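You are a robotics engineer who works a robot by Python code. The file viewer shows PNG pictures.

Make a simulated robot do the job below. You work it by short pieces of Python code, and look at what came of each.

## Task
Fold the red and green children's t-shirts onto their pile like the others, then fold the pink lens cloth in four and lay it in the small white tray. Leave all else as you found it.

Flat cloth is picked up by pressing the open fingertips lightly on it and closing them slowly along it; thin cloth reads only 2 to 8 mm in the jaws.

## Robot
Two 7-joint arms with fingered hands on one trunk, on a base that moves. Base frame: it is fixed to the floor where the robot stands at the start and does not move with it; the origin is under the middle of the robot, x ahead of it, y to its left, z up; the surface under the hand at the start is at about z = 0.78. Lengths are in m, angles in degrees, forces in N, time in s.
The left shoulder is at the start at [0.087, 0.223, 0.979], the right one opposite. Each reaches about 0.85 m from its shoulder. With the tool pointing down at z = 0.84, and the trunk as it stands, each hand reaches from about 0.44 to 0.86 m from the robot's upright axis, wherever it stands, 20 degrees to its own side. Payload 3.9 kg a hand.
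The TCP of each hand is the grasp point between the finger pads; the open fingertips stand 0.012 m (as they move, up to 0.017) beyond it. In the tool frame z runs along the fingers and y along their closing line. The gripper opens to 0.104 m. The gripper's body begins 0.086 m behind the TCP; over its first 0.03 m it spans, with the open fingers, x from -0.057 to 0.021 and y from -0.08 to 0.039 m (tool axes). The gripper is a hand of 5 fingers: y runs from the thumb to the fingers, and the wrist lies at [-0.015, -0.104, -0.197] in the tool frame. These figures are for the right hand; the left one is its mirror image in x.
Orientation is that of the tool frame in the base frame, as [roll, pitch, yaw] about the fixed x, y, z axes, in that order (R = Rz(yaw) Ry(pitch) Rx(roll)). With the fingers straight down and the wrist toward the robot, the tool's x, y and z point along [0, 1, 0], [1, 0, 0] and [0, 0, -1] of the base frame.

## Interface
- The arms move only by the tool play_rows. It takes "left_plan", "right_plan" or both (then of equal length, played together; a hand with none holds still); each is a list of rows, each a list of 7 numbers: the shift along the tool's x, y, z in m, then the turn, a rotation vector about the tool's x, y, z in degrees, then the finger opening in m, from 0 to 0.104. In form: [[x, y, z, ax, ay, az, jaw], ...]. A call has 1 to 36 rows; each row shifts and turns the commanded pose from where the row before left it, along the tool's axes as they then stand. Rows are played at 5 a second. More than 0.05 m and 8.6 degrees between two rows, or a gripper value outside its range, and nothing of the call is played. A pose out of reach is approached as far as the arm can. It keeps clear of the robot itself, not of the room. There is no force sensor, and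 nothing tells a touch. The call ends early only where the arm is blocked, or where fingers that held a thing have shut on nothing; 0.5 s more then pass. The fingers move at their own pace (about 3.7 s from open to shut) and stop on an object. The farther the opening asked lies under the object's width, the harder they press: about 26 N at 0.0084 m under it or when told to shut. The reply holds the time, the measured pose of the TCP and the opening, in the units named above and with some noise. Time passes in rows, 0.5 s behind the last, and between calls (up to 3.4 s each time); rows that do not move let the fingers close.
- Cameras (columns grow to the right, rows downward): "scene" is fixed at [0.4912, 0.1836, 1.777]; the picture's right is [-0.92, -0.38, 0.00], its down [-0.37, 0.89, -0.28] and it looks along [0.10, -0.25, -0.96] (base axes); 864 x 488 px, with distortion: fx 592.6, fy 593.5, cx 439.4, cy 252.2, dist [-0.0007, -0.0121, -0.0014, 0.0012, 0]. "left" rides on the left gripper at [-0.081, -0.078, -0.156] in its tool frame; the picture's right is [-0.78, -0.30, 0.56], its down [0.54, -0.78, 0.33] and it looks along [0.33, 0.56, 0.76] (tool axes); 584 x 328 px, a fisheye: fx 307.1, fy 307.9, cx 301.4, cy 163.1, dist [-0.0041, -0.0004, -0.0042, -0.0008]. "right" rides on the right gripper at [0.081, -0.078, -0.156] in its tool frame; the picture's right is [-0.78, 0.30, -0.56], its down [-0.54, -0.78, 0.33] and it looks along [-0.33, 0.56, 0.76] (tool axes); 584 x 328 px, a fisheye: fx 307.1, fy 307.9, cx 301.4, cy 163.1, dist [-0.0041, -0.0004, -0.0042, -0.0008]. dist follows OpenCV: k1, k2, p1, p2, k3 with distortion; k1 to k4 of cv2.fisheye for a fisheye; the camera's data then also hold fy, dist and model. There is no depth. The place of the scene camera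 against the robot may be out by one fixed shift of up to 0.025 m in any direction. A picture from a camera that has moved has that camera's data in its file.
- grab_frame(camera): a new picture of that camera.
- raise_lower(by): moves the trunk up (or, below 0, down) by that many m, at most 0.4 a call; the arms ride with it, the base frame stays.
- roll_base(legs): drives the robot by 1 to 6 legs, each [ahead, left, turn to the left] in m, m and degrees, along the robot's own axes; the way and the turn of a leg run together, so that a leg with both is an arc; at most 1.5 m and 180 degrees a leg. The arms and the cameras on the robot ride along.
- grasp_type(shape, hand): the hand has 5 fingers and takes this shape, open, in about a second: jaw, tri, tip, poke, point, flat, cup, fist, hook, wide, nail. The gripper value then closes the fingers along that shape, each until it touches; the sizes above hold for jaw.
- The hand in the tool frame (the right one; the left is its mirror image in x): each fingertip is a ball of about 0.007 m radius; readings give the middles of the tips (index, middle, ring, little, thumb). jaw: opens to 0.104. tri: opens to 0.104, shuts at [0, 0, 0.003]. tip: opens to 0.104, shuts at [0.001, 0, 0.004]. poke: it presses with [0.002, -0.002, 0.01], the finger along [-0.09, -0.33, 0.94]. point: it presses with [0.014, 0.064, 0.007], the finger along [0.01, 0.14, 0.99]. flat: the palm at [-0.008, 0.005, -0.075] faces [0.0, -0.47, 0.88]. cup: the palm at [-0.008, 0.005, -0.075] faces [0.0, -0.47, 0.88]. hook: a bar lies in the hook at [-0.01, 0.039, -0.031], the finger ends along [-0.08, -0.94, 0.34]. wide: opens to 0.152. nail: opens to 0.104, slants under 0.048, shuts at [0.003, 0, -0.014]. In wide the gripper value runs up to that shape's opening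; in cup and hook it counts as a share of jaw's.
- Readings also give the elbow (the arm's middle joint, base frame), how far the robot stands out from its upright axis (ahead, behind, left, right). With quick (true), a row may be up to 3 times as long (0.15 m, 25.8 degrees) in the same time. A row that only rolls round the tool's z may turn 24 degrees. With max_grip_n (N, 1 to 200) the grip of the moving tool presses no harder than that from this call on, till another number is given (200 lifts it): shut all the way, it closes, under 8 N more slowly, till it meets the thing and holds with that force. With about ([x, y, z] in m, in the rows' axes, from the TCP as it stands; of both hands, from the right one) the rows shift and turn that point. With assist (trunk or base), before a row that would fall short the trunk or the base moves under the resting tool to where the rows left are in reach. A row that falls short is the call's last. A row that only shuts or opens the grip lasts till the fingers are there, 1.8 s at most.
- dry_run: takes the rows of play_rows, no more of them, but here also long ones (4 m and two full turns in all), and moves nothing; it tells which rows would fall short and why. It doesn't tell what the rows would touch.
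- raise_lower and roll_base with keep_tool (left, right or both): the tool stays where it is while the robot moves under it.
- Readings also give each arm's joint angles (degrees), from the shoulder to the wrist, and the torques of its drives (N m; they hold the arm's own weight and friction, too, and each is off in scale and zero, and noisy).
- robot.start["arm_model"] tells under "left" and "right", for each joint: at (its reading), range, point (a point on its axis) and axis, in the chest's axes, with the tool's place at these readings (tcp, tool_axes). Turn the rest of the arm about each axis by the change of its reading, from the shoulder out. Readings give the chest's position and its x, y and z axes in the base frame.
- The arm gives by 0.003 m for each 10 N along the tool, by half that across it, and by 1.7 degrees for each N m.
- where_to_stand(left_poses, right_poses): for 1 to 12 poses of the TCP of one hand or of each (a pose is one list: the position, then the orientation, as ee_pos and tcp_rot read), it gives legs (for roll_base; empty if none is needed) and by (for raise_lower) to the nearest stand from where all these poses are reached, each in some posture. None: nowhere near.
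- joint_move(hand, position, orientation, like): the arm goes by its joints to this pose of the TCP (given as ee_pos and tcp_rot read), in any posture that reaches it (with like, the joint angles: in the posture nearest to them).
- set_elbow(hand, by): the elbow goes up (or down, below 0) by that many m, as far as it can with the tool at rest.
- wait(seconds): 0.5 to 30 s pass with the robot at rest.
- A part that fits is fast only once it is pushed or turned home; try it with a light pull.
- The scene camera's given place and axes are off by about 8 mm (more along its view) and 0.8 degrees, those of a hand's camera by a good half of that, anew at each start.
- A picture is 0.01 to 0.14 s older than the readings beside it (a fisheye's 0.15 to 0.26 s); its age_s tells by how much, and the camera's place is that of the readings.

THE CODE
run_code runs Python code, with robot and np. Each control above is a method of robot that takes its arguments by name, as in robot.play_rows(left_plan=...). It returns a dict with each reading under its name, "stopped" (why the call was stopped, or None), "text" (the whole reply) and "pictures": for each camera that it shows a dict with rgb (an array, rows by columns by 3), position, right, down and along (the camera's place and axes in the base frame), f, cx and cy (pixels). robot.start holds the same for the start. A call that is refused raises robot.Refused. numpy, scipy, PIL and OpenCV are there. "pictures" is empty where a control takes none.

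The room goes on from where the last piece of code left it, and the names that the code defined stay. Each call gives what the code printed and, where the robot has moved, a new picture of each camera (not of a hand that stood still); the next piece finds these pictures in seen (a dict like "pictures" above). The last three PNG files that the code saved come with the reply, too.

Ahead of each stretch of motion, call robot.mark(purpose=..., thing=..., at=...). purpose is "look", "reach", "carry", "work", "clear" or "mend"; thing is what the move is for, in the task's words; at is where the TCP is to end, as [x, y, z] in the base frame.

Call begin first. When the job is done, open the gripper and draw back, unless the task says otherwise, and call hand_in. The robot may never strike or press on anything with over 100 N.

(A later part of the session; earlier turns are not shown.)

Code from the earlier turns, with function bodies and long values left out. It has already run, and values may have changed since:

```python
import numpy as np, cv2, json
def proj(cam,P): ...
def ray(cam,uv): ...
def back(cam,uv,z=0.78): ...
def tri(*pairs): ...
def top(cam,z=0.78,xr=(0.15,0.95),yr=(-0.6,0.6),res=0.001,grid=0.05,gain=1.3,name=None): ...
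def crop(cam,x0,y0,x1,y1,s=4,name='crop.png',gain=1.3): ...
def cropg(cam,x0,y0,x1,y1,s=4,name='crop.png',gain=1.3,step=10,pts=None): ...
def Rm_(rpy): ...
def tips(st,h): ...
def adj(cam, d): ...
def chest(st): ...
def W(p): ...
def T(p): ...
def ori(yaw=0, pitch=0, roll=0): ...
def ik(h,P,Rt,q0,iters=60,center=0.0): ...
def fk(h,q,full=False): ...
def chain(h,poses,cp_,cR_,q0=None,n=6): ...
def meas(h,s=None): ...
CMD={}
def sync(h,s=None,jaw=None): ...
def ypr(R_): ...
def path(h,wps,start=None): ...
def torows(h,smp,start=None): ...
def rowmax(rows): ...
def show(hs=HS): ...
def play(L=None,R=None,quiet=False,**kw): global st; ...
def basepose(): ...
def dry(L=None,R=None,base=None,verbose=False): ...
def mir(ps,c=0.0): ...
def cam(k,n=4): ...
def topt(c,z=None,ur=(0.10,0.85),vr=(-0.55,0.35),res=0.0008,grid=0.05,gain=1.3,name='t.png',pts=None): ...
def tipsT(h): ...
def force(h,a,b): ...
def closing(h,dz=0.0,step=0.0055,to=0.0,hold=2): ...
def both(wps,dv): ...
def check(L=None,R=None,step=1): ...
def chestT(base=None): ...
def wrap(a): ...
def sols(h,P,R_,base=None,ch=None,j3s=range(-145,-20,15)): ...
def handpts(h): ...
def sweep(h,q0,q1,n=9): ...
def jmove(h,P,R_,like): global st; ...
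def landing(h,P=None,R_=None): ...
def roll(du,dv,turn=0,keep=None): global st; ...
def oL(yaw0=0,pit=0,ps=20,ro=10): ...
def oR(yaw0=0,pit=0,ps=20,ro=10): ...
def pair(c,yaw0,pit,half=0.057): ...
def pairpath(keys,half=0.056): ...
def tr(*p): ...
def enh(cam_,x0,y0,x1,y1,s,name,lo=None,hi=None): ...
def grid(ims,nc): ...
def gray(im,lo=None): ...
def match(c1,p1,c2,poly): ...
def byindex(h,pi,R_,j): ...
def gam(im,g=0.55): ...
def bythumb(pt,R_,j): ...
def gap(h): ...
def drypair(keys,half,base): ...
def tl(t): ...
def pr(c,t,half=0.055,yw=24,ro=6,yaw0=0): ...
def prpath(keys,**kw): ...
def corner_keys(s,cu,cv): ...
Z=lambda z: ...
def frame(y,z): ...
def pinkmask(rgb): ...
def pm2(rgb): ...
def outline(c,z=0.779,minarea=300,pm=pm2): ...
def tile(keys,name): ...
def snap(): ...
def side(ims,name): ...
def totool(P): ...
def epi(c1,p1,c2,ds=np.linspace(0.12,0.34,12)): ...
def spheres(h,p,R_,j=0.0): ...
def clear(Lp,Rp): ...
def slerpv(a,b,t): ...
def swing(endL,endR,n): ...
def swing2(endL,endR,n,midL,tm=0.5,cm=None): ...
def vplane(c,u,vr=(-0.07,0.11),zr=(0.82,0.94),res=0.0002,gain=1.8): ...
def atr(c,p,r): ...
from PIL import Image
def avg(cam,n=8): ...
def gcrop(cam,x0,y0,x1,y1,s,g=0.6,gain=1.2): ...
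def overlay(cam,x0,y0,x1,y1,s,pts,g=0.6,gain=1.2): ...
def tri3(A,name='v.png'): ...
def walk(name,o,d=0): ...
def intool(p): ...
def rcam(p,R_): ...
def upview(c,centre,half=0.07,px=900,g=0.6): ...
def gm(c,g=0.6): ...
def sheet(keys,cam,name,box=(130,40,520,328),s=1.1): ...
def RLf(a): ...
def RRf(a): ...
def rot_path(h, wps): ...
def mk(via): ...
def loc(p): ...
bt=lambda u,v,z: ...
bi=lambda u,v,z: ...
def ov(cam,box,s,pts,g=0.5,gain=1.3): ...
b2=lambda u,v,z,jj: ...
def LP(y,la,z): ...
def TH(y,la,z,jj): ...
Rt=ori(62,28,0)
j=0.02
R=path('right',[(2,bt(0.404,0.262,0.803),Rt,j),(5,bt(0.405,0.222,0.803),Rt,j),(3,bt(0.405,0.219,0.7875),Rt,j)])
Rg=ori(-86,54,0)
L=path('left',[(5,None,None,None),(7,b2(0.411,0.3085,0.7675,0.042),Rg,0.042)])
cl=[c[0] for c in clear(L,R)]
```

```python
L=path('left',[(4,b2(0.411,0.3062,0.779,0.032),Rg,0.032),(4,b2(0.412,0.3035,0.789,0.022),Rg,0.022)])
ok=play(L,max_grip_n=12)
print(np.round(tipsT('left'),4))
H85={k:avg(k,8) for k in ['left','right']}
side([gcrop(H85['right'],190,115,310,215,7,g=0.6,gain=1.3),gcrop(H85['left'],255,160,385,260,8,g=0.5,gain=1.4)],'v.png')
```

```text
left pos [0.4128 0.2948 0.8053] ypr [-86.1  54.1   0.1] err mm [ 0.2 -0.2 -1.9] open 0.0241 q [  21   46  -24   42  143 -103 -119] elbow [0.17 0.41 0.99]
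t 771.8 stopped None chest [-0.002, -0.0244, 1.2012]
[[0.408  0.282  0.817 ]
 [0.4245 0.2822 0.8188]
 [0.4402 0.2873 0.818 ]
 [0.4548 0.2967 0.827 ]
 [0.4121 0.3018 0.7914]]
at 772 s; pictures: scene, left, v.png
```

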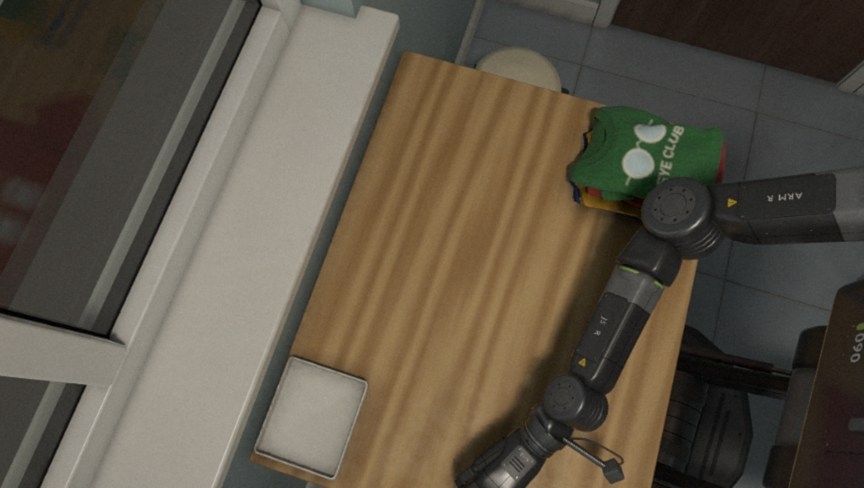

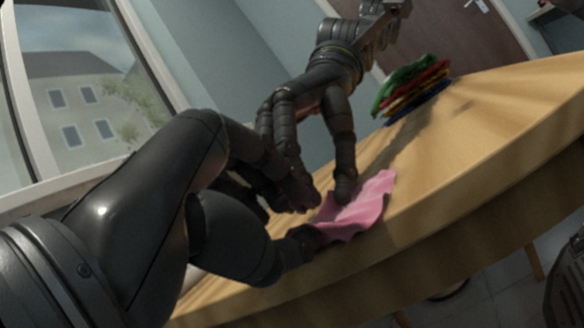

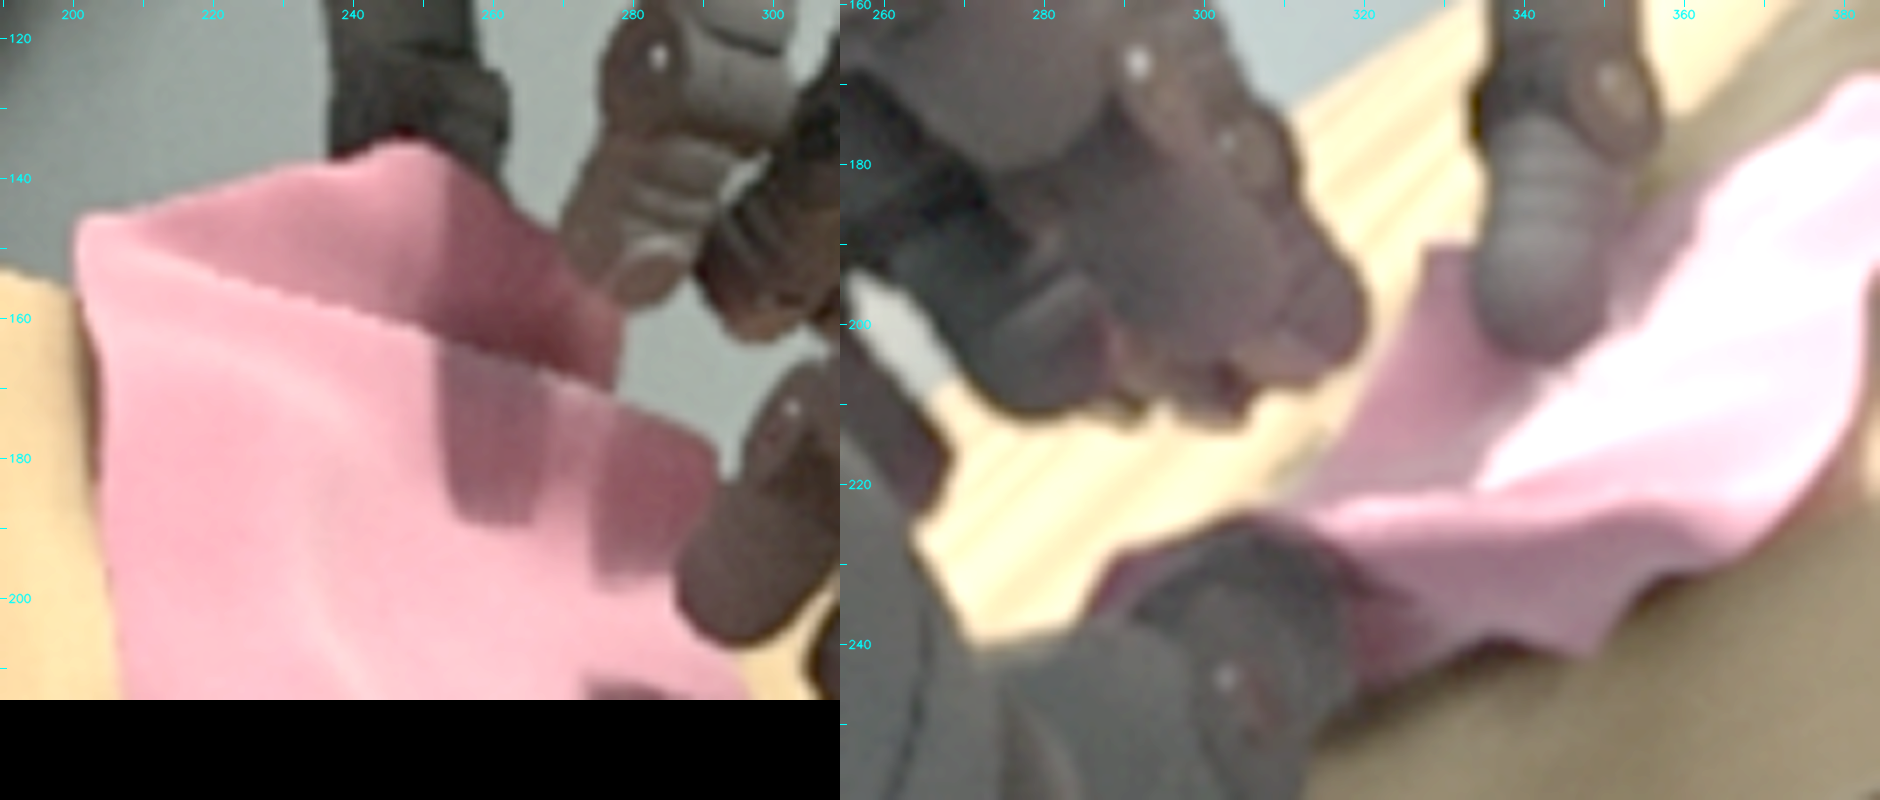

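```python
L=path('left',[(5,b2(0.412,0.3015,0.791,0.008),Rg,0.008),(2,None,None,0.0),(4,None,None,0.0)])
ok=play(L,max_grip_n=12)
H86={k:avg(k,6) for k in ['left','right']}
side([gcrop(H86['right'],190,105,320,215,7,g=0.6,gain=1.3),gcrop(H86['left'],255,160,385,260,7,g=0.5,gain=1.4)],'v.png')
```

```text
left pos [0.4117 0.2969 0.8024] ypr [-86.1  54.1   0.1] err mm [-0.6 -0.2 -1.2] open 0.0 q [  21   46  -24   40  143 -104 -119] elbow [0.17 0.41 0.99]
t 776.1 stopped None chest [-0.0022, -0.0248, 1.2012]
at 778 s; pictures: scene, left, v.png
```

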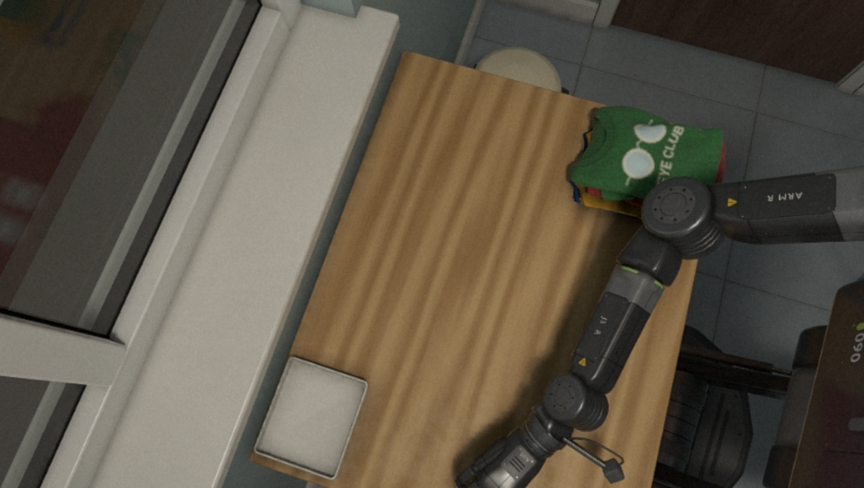

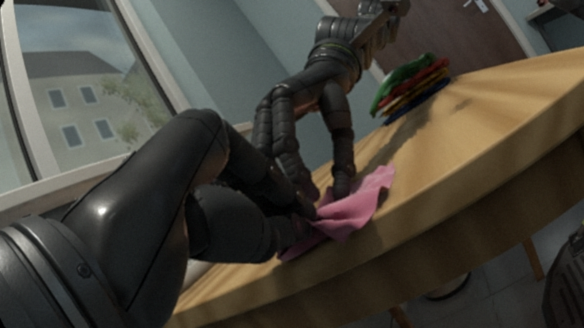

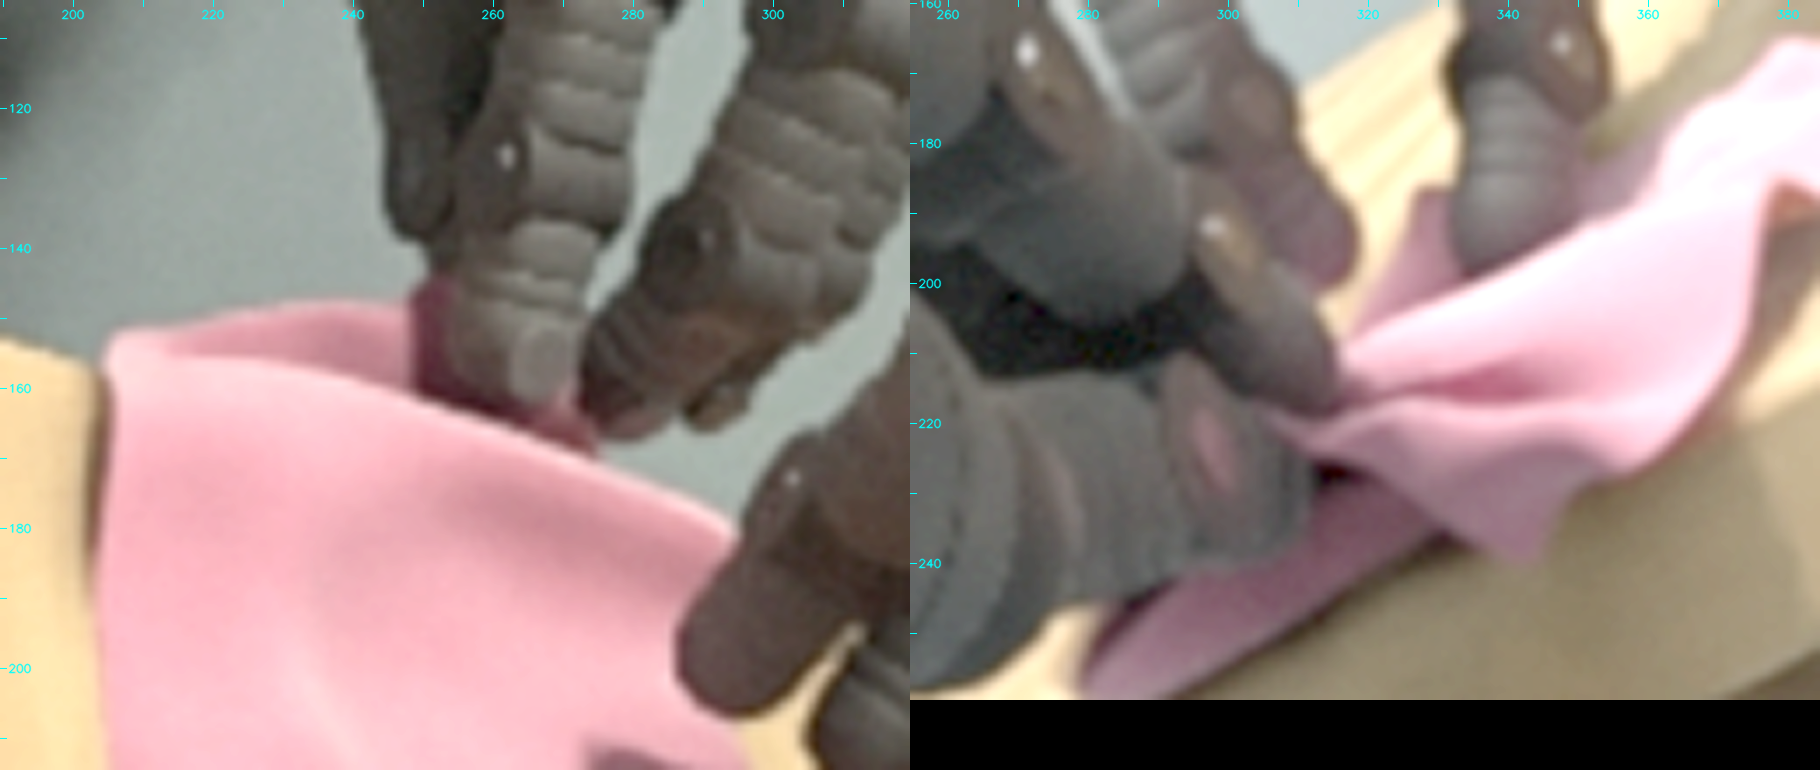

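```python
robot.mark(purpose='mend',thing='pink lens cloth: open its folded-in corners',at=W([0.412,0.290,0.825]).tolist())
L=path('left',[(6,[0.412,0.290,0.826],ori(-86,48,0),0.0)])
ok=play(L,max_grip_n=12)
H87={k:avg(k,8) for k in ['left','right']}
side([gcrop(H87['right'],190,85,320,215,6,g=0.6,gain=1.3),gcrop(H87['left'],255,170,395,295,7,g=0.45,gain=1.4)],'v.png')
```

```text
left pos [0.4118 0.2894 0.8247] ypr [-86.2  48.4  -0.1] err mm [-0.2 -0.6 -1.3] open 0.0 q [  16   53  -25   56  145  -94 -114] elbow [0.14 0.44 1.01]
t 780.9 stopped None chest [-0.0022, -0.0249, 1.2009]
at 784 s; pictures: scene, left, v.png
```

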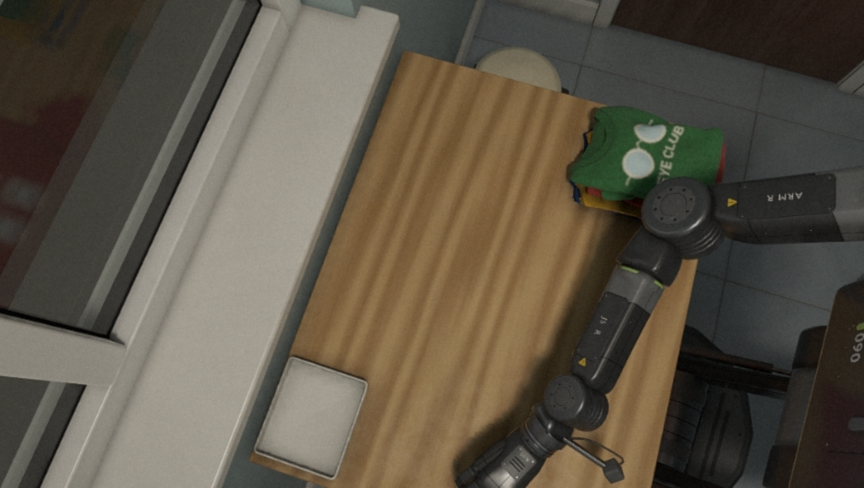

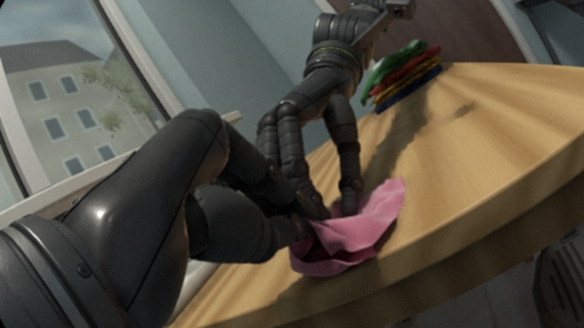

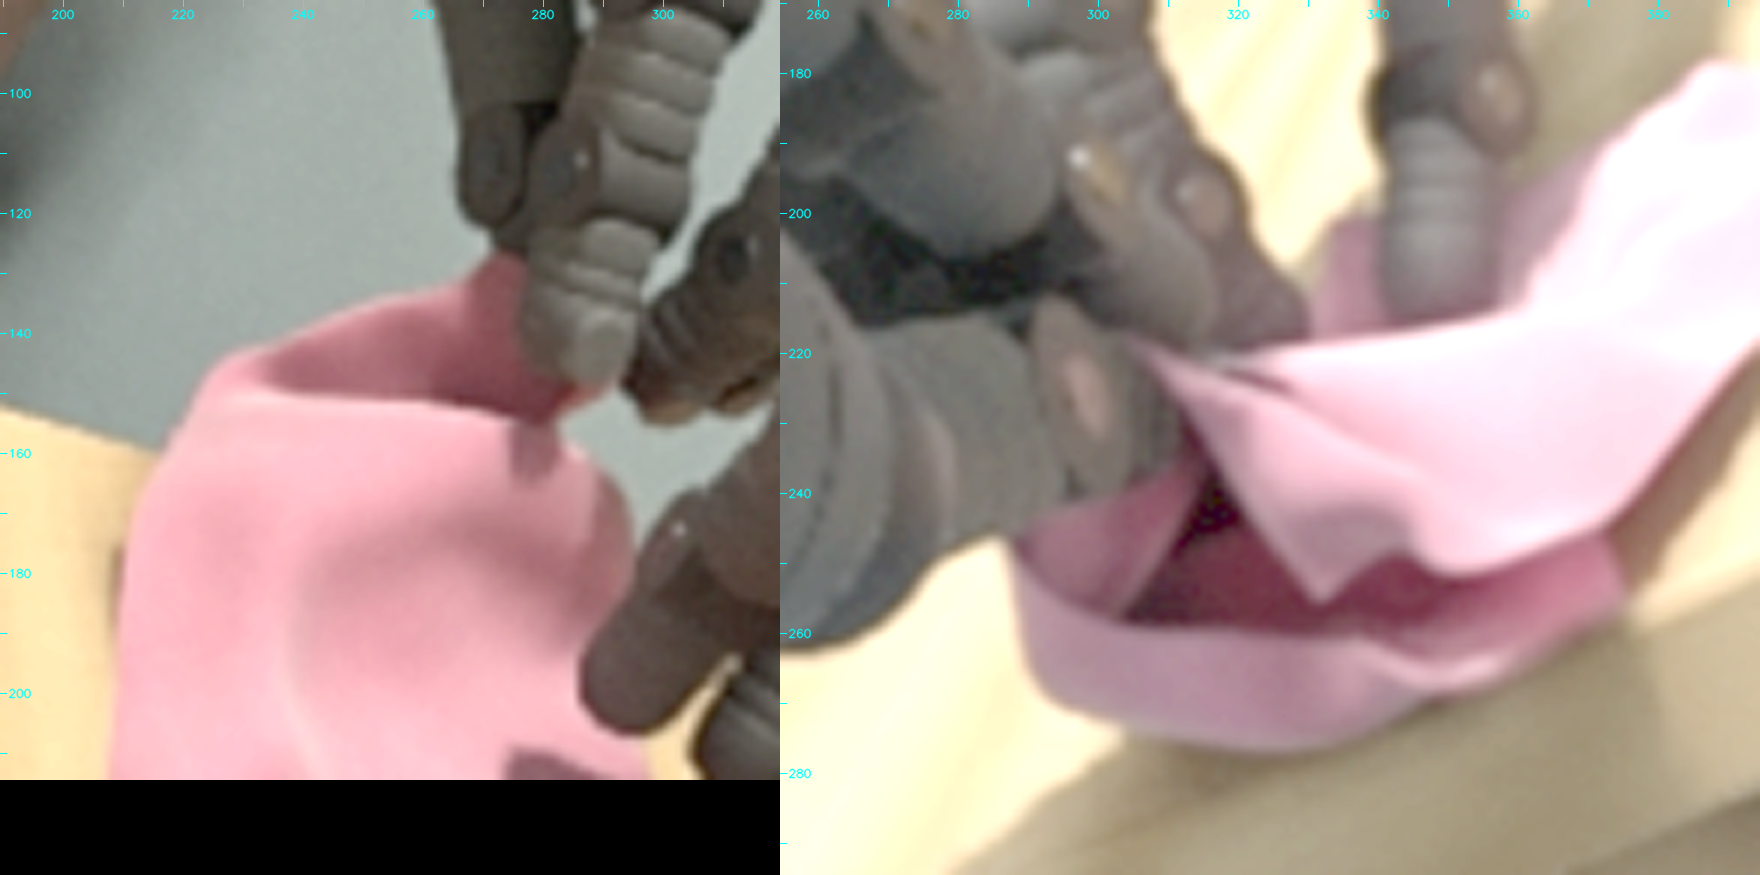

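```python
l=H87['left']; print(np.round(T(l['position']),3))
for uv in [(375,256),(372,246),(350,269),(325,277),(305,273),(291,268)]:
    print(uv,[np.round(T(back(l,uv,z))[0],3).tolist() for z in (0.779,0.785,0.792)])
l6=H86['left']
for n,a,b in [('D tip',(342,240),(332,255))]:
    print(n); tr((l6,a),(l,b))
c=dict(l); g=(l['rgb'].astype(float)); 
im=cv2.resize(l['rgb'][205:290,275:390],None,fx=11,fy=11,interpolation=cv2.INTER_CUBIC).astype(float)
im=(255*(np.clip(im/140,0,1))**0.55).astype(np.uint8)
Image.fromarray(im).save('v.png')
Image.fromarray(upview(l,[0.40,0.285,0.795],half=0.05,g=0.5)).save('w.png')
```

```text
[0.32  0.452 0.871]
(375, 256) [[0.388, 0.288, 0.779], [0.384, 0.298, 0.785], [0.378, 0.311, 0.792]]
(372, 246) [[0.392, 0.273, 0.779], [0.387, 0.285, 0.785], [0.381, 0.298, 0.792]]
(350, 269) [[0.407, 0.289, 0.779], [0.401, 0.3, 0.785], [0.395, 0.312, 0.792]]
(325, 277) [[0.429, 0.285, 0.779], [0.422, 0.296, 0.785], [0.413, 0.309, 0.792]]
(305, 273) [[0.454, 0.266, 0.779], [0.445, 0.278, 0.785], [0.435, 0.293, 0.792]]
(291, 268) [[0.477, 0.246, 0.779], [0.466, 0.259, 0.785], [0.454, 0.275, 0.792]]
D tip
[0.4443 0.216  0.7568] [[-8.8, 0.9], [8.7, -1.1]]
view dir [ 0.4  -0.84 -0.38] right [-0.9  -0.43  0.  ]
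at 784 s; pictures: v.png, w.png
```

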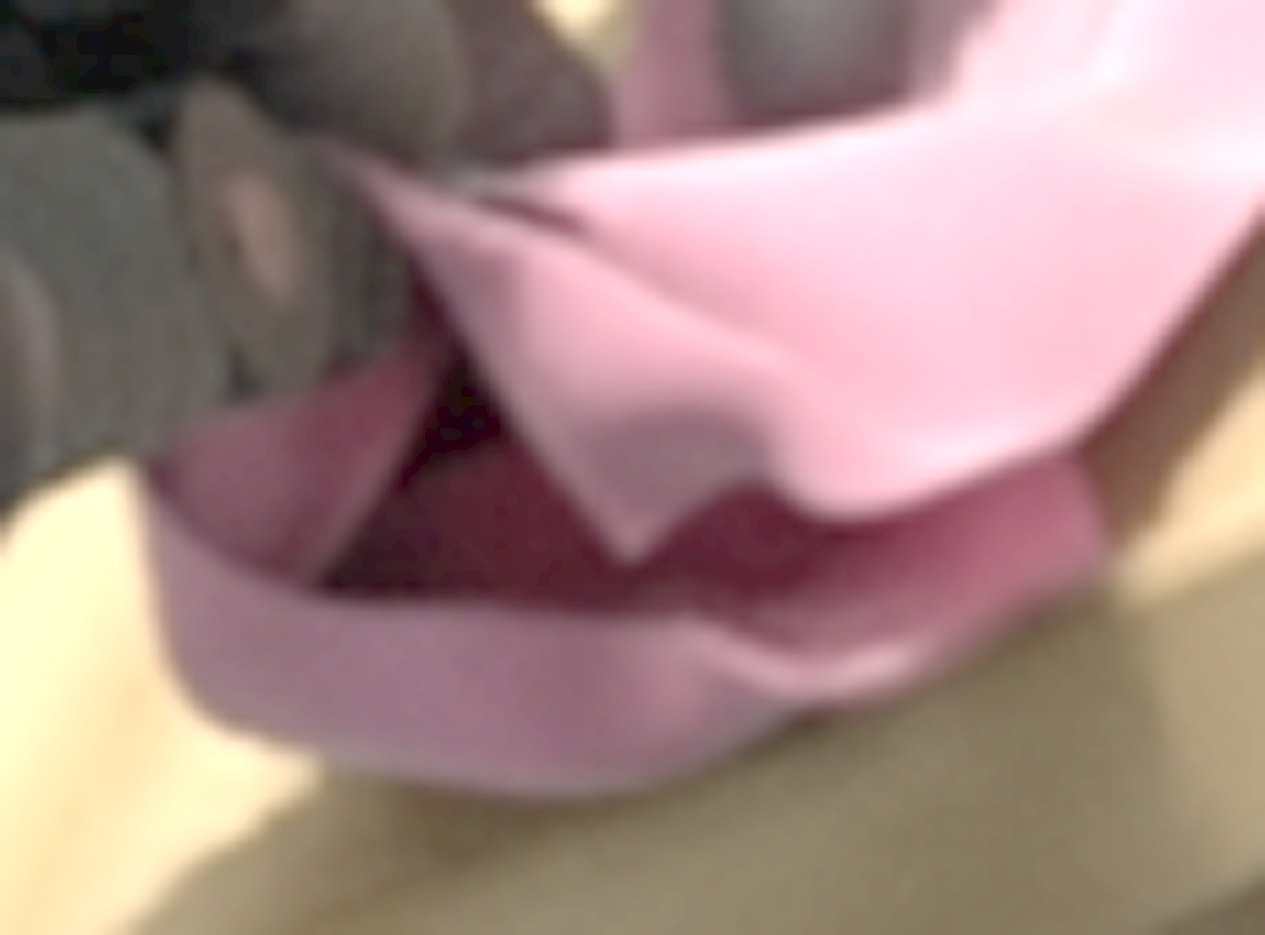

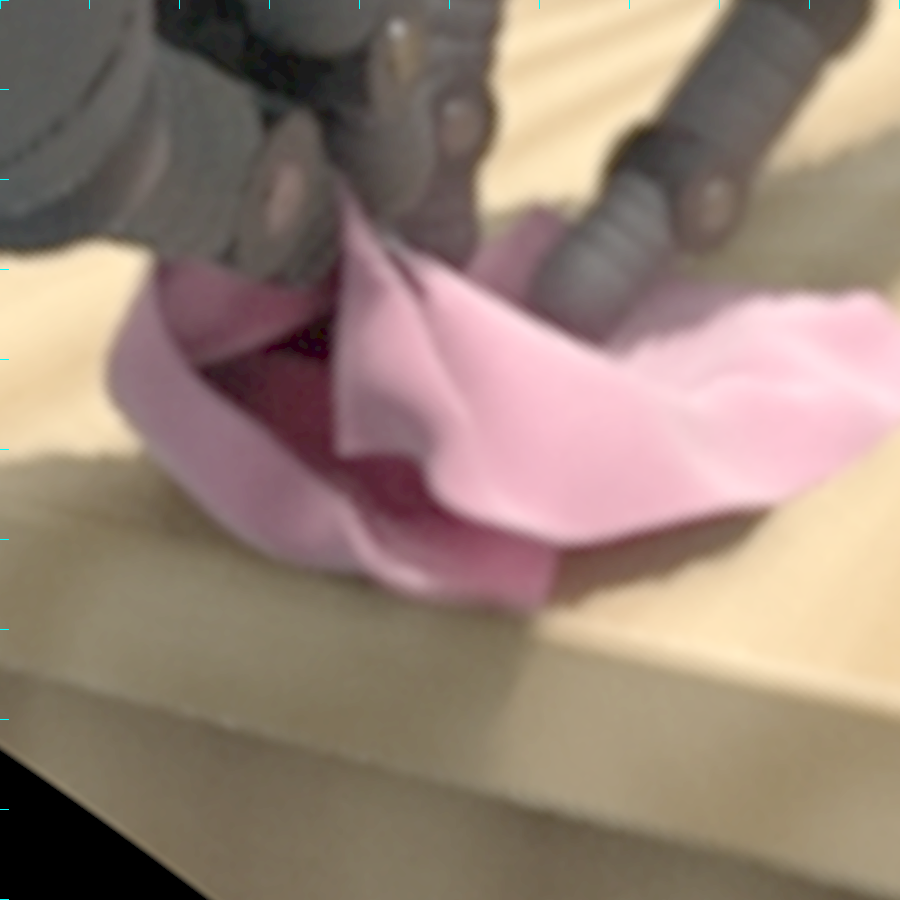

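```python
Rp=ori(38,33,0); jp=0.008
bp=lambda u,v,z: bythumb([u,v,z],Rp,jp)
R=path('right',[(2,bt(0.405,0.218,0.803),Rt,j),(6,bp(0.402,0.208,0.802),Rp,jp),(3,bp(0.402,0.2085,0.7865),Rp,jp)])
Ri=ori(-84,44,0); ji=0.016
b3=lambda u,v,z,jj=ji: bythumb([u,v,z+0.0013],Ri,jj)
L=path('left',[(4,b3(0.411,0.296,0.811),Ri,ji),(3,b3(0.406,0.288,0.801),Ri,ji),(4,b3(0.405,0.268,0.798),Ri,ji),(2,b3(0.405,0.268,0.786),Ri,ji)])
print([c[0] for c in clear([CMD['left']],R)],[c[0] for c in clear(L,[R[-1]])])
check(None,R); check(L)
```

```text
[17, 21, 24, 27, 32, 36, 40, 42, 41, 40, 40] [38, 36, 34, 31, 29, 27, 25, 20, 14, 9, 6, 8, 9]
dry: every row is in reach
dry: every row is in reach
at 788 s; pictures: scene
```

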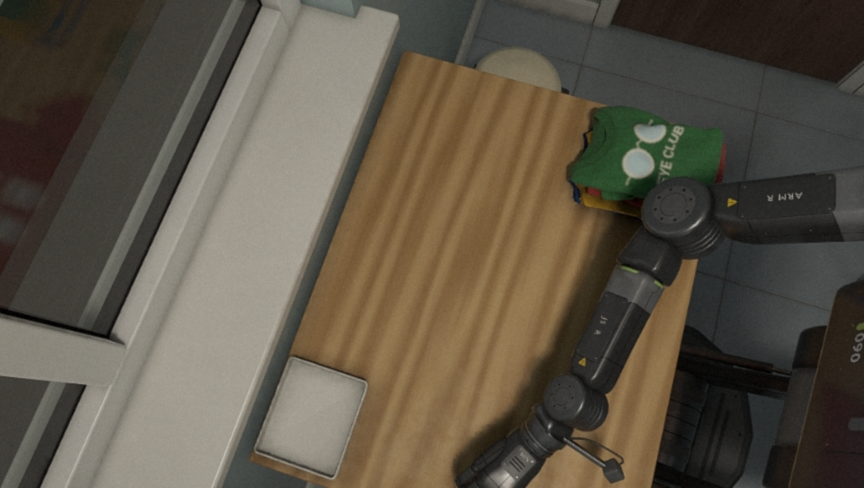

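```python
print(meas('left'), meas('right'))
print(len(R), len(L))
```

```text
(array([0.41179085, 0.28941136, 0.8247    ]), array([[ 0.99779995,  0.04530326,  0.04840327],
       [ 0.0662738 , -0.66238005, -0.74623083],
       [-0.00174533,  0.74779695, -0.6639252 ]])) (array([0.41240166, 0.23214019, 0.802     ]), array([[-0.88293549,  0.41077114,  0.22735873],
       [ 0.46946513,  0.77785274,  0.41778895],
       [-0.00523596,  0.47561769, -0.87963651]]))
11 13
at 788 s; pictures: none, as the robot has not moved
```

```python
H88={c:avg(c,8) for c in ['scene','left','right']}
Image.fromarray(gcrop(H88['left'],0,0,584,328,2)).save('a.png')
Image.fromarray(gcrop(H88['right'],0,0,584,328,2)).save('b.png')
im=topt(gm(H88['scene']),0.782,(0.28,0.82),(0.05,0.42),0.0006,0.05,1.2,'c.png')
print(tipsT('left').round(4)); print(tipsT('right').round(4))
for p in L: print(p[0].round(4),p[2])
```

```text
[[0.4063 0.2847 0.8248]
 [0.4228 0.2847 0.8243]
 [0.4395 0.2916 0.8248]
 [0.4537 0.2994 0.8343]
 [0.414  0.2902 0.8196]]
[[0.4149 0.2496 0.8058]
 [0.4299 0.2417 0.8068]
 [0.4437 0.2334 0.8112]
 [0.4556 0.2226 0.8227]
 [0.4059 0.22   0.7916]]
[0.412  0.2896 0.8259] 0.004
[0.412  0.2889 0.8257] 0.008
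[0.412  0.288  0.8255] 0.012
[0.4119 0.287  0.8252] 0.016
[0.4106 0.2849 0.8225] 0.016
[0.4085 0.2821 0.8184] 0.016
[0.4069 0.279  0.8152] 0.016
[0.4066 0.2739 0.8144] 0.016
[0.4063 0.2678 0.8138] 0.016
[0.4061 0.2622 0.8132] 0.016
[0.4059 0.259  0.8122] 0.016
[0.4059 0.259  0.806 ] 0.016
[0.4059 0.259  0.8002] 0.016
at 797 s; pictures: a.png, b.png, c.png
```

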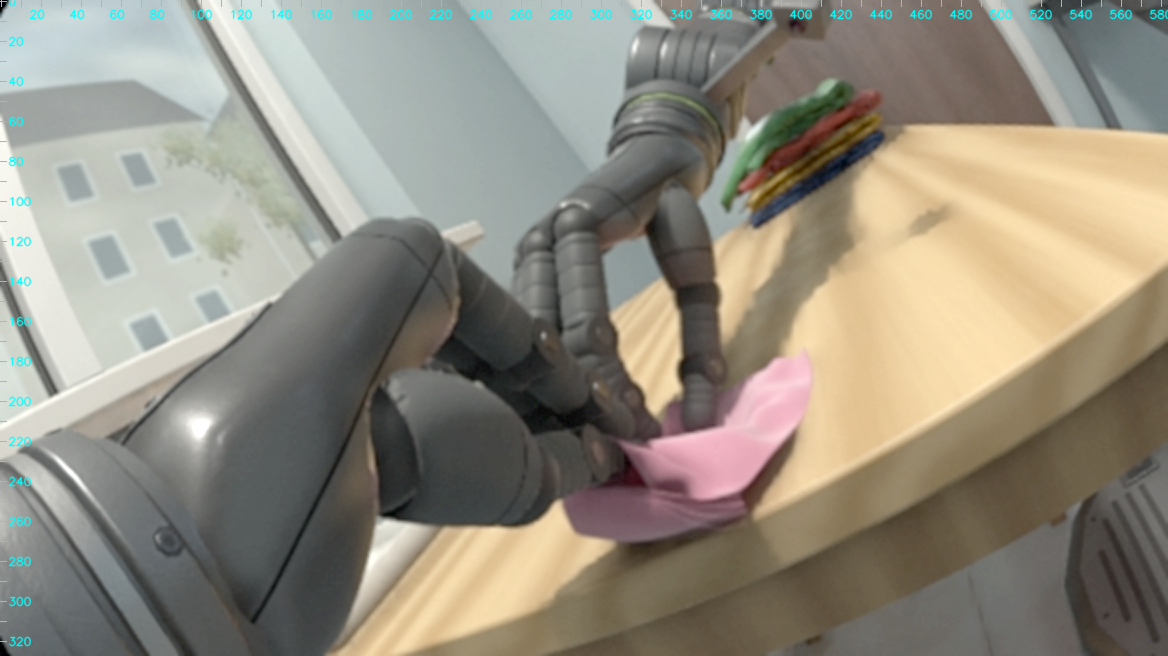

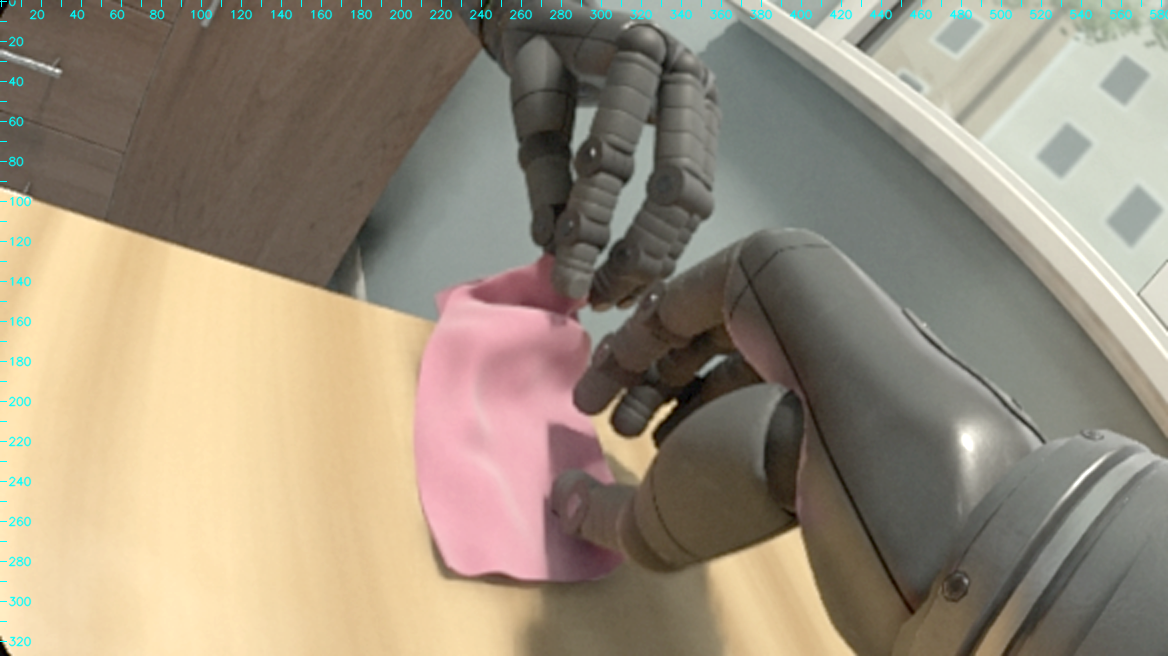

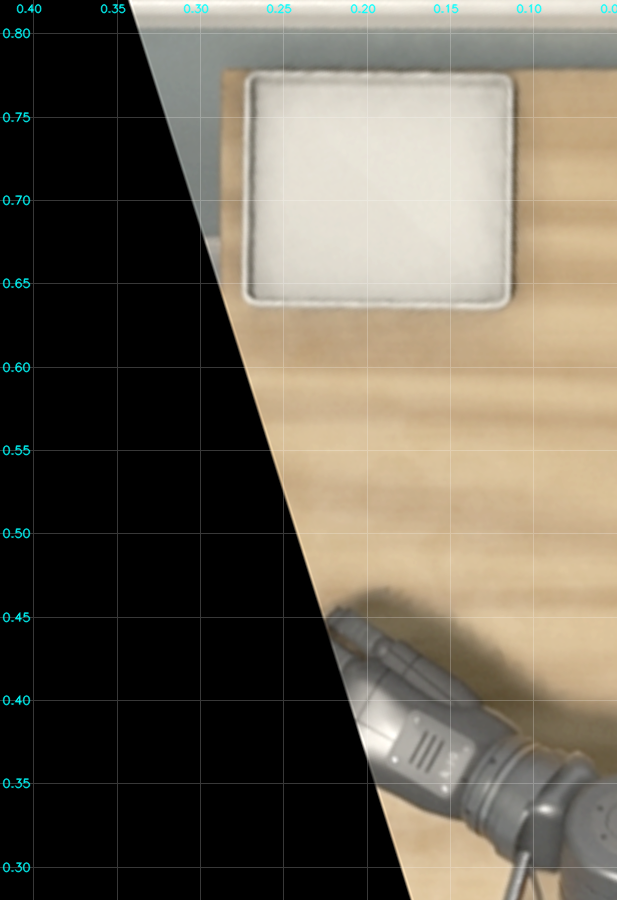

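```python
robot.mark(purpose='mend',thing='pink lens cloth',at=W(R[-1][0]).tolist())
ok=play(None,R)
H89={c:avg(c,6) for c in ['left','right']}
side([gcrop(H89['left'],240,130,440,300,4),gcrop(H89['right'],180,100,380,310,4)],'a.png')
print(tipsT('right').round(4))
```

```text
right pos [0.4087 0.2142 0.7975] ypr [38.  33.2 -0.2] err mm [0.4 0.8 2.2] open 0.0086 q [ 35  -6 -87  80 -30 -45  72] elbow [ 0.2  -0.22  0.93]
t 799.4 stopped None chest [-0.0026, -0.0246, 1.2018]
[[0.4134 0.2262 0.8002]
 [0.4246 0.2129 0.8001]
 [0.4337 0.1997 0.8037]
 [0.4392 0.1831 0.815 ]
 [0.4048 0.2107 0.7914]]
at 802 s; pictures: scene, right, a.png
```

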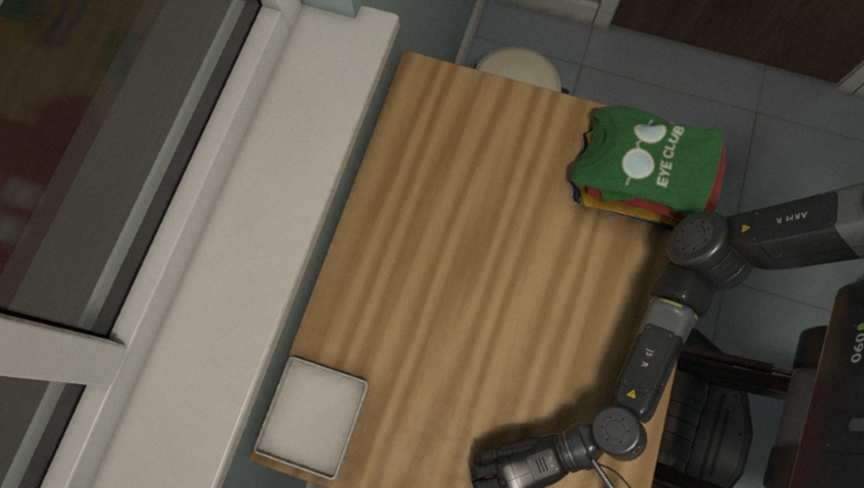

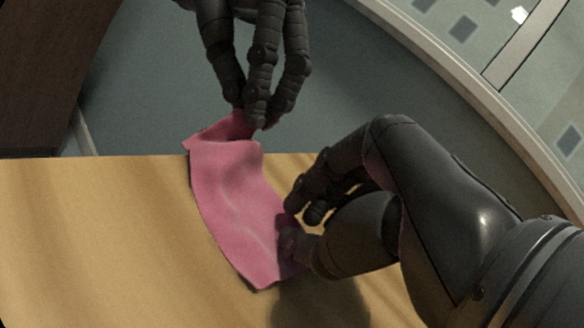

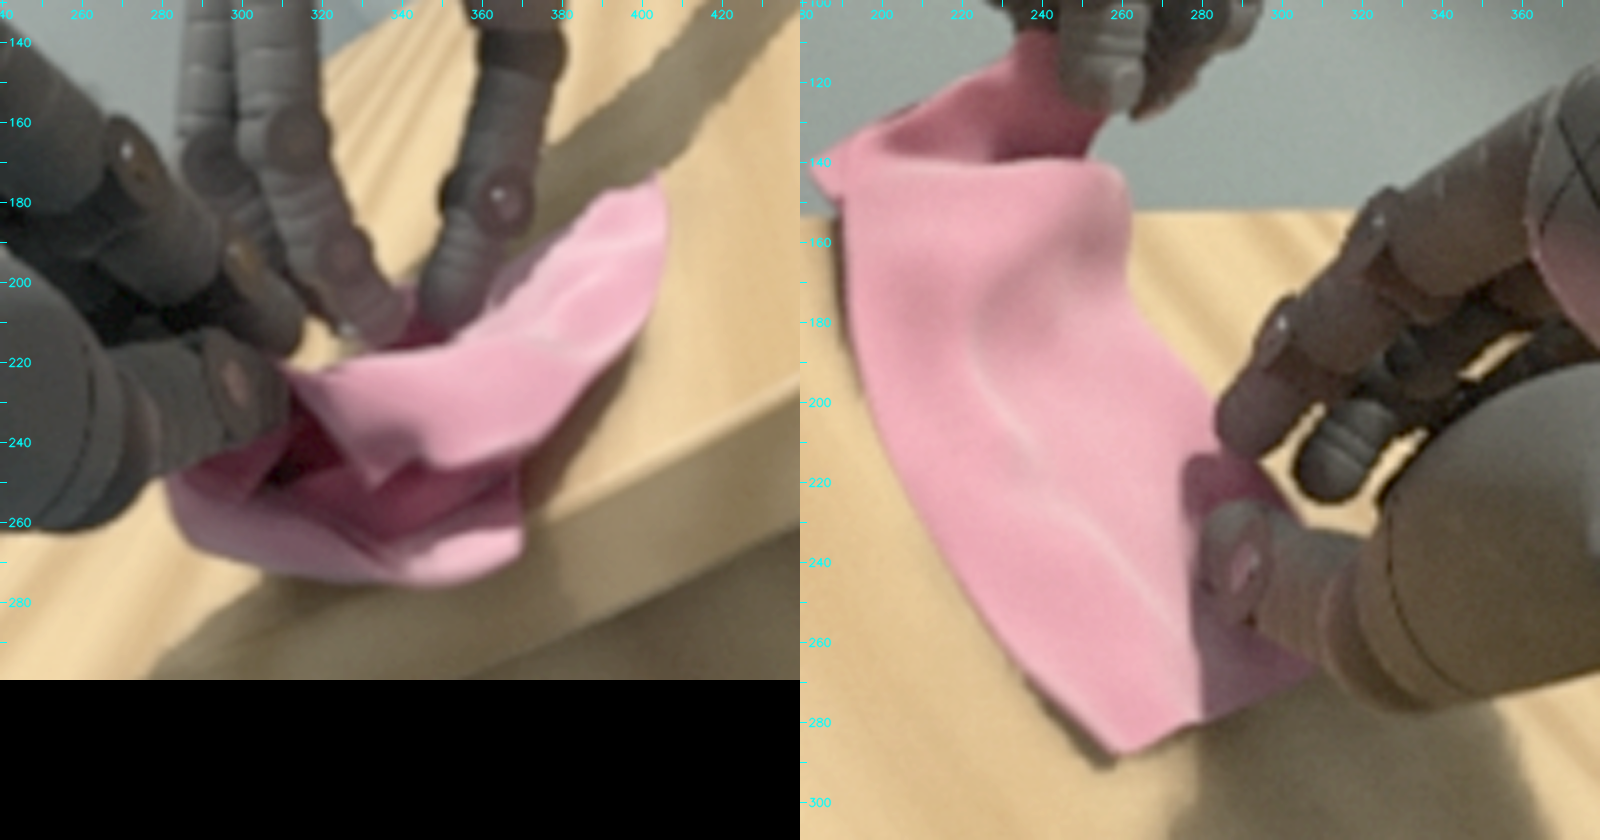

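```python
print(clear(L,[CMD['right']]))
robot.mark(purpose='mend',thing='pink lens cloth',at=W(L[-1][0]).tolist())
ok=play(L,None)
H90={c:avg(c,6) for c in ['left','right']}
side([gcrop(H90['left'],240,130,440,320,4),gcrop(H90['right'],160,100,360,310,4)],'a.png')
print(tipsT('left').round(4))
```

```text
[(38, 82), (36, 81), (34, 81), (31, 79), (29, 76), (27, 72), (25, 69), (20, 63), (14, 57), (9, 52), (6, 49), (8, 47), (9, 46)]
left pos [0.4057 0.2589 0.8002] ypr [-84.1  44.2  -0.1] err mm [-0.2 -0.1 -0. ] open 0.0164 q [  11   53  -24   65  142  -83 -113] elbow [0.13 0.44 1.  ]
t 805.1 stopped None chest [-0.0031, -0.0248, 1.2018]
[[0.4004 0.2445 0.8078]
 [0.4181 0.2461 0.8074]
 [0.4345 0.2502 0.8114]
 [0.448  0.2599 0.8203]
 [0.4039 0.2661 0.79  ]]
at 805 s; pictures: scene, left, a.png
```

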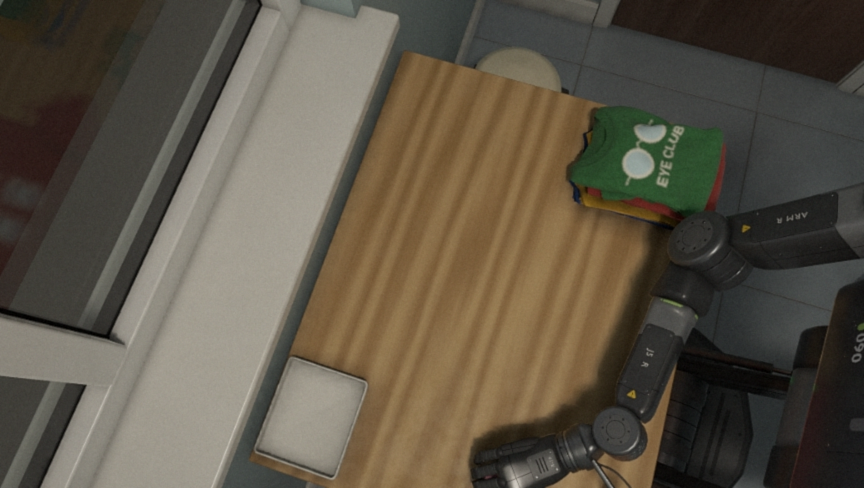

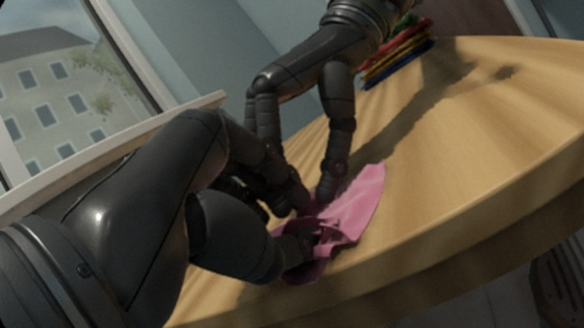

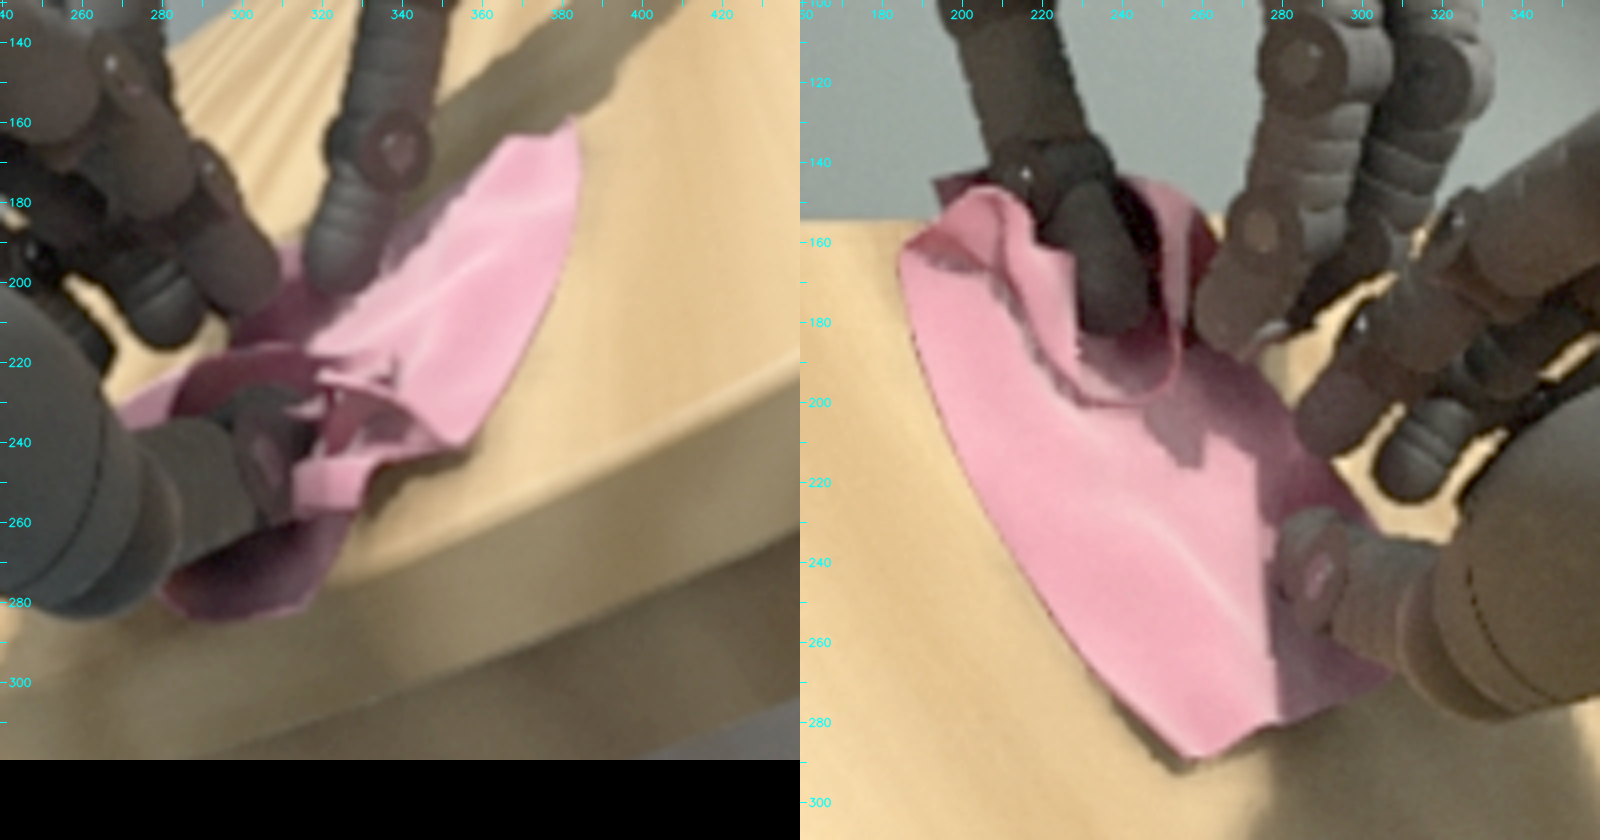

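```python
side([gcrop(H90['left'],260,200,370,295,8),gcrop(H90['right'],175,130,285,225,8)],'a.png')
im=topt(gm(H90['right']),0.79,(0.33,0.48),(0.17,0.34),0.0002,0.01,1.2,'b.png')
```

```text
at 805 s; pictures: a.png, b.png
```

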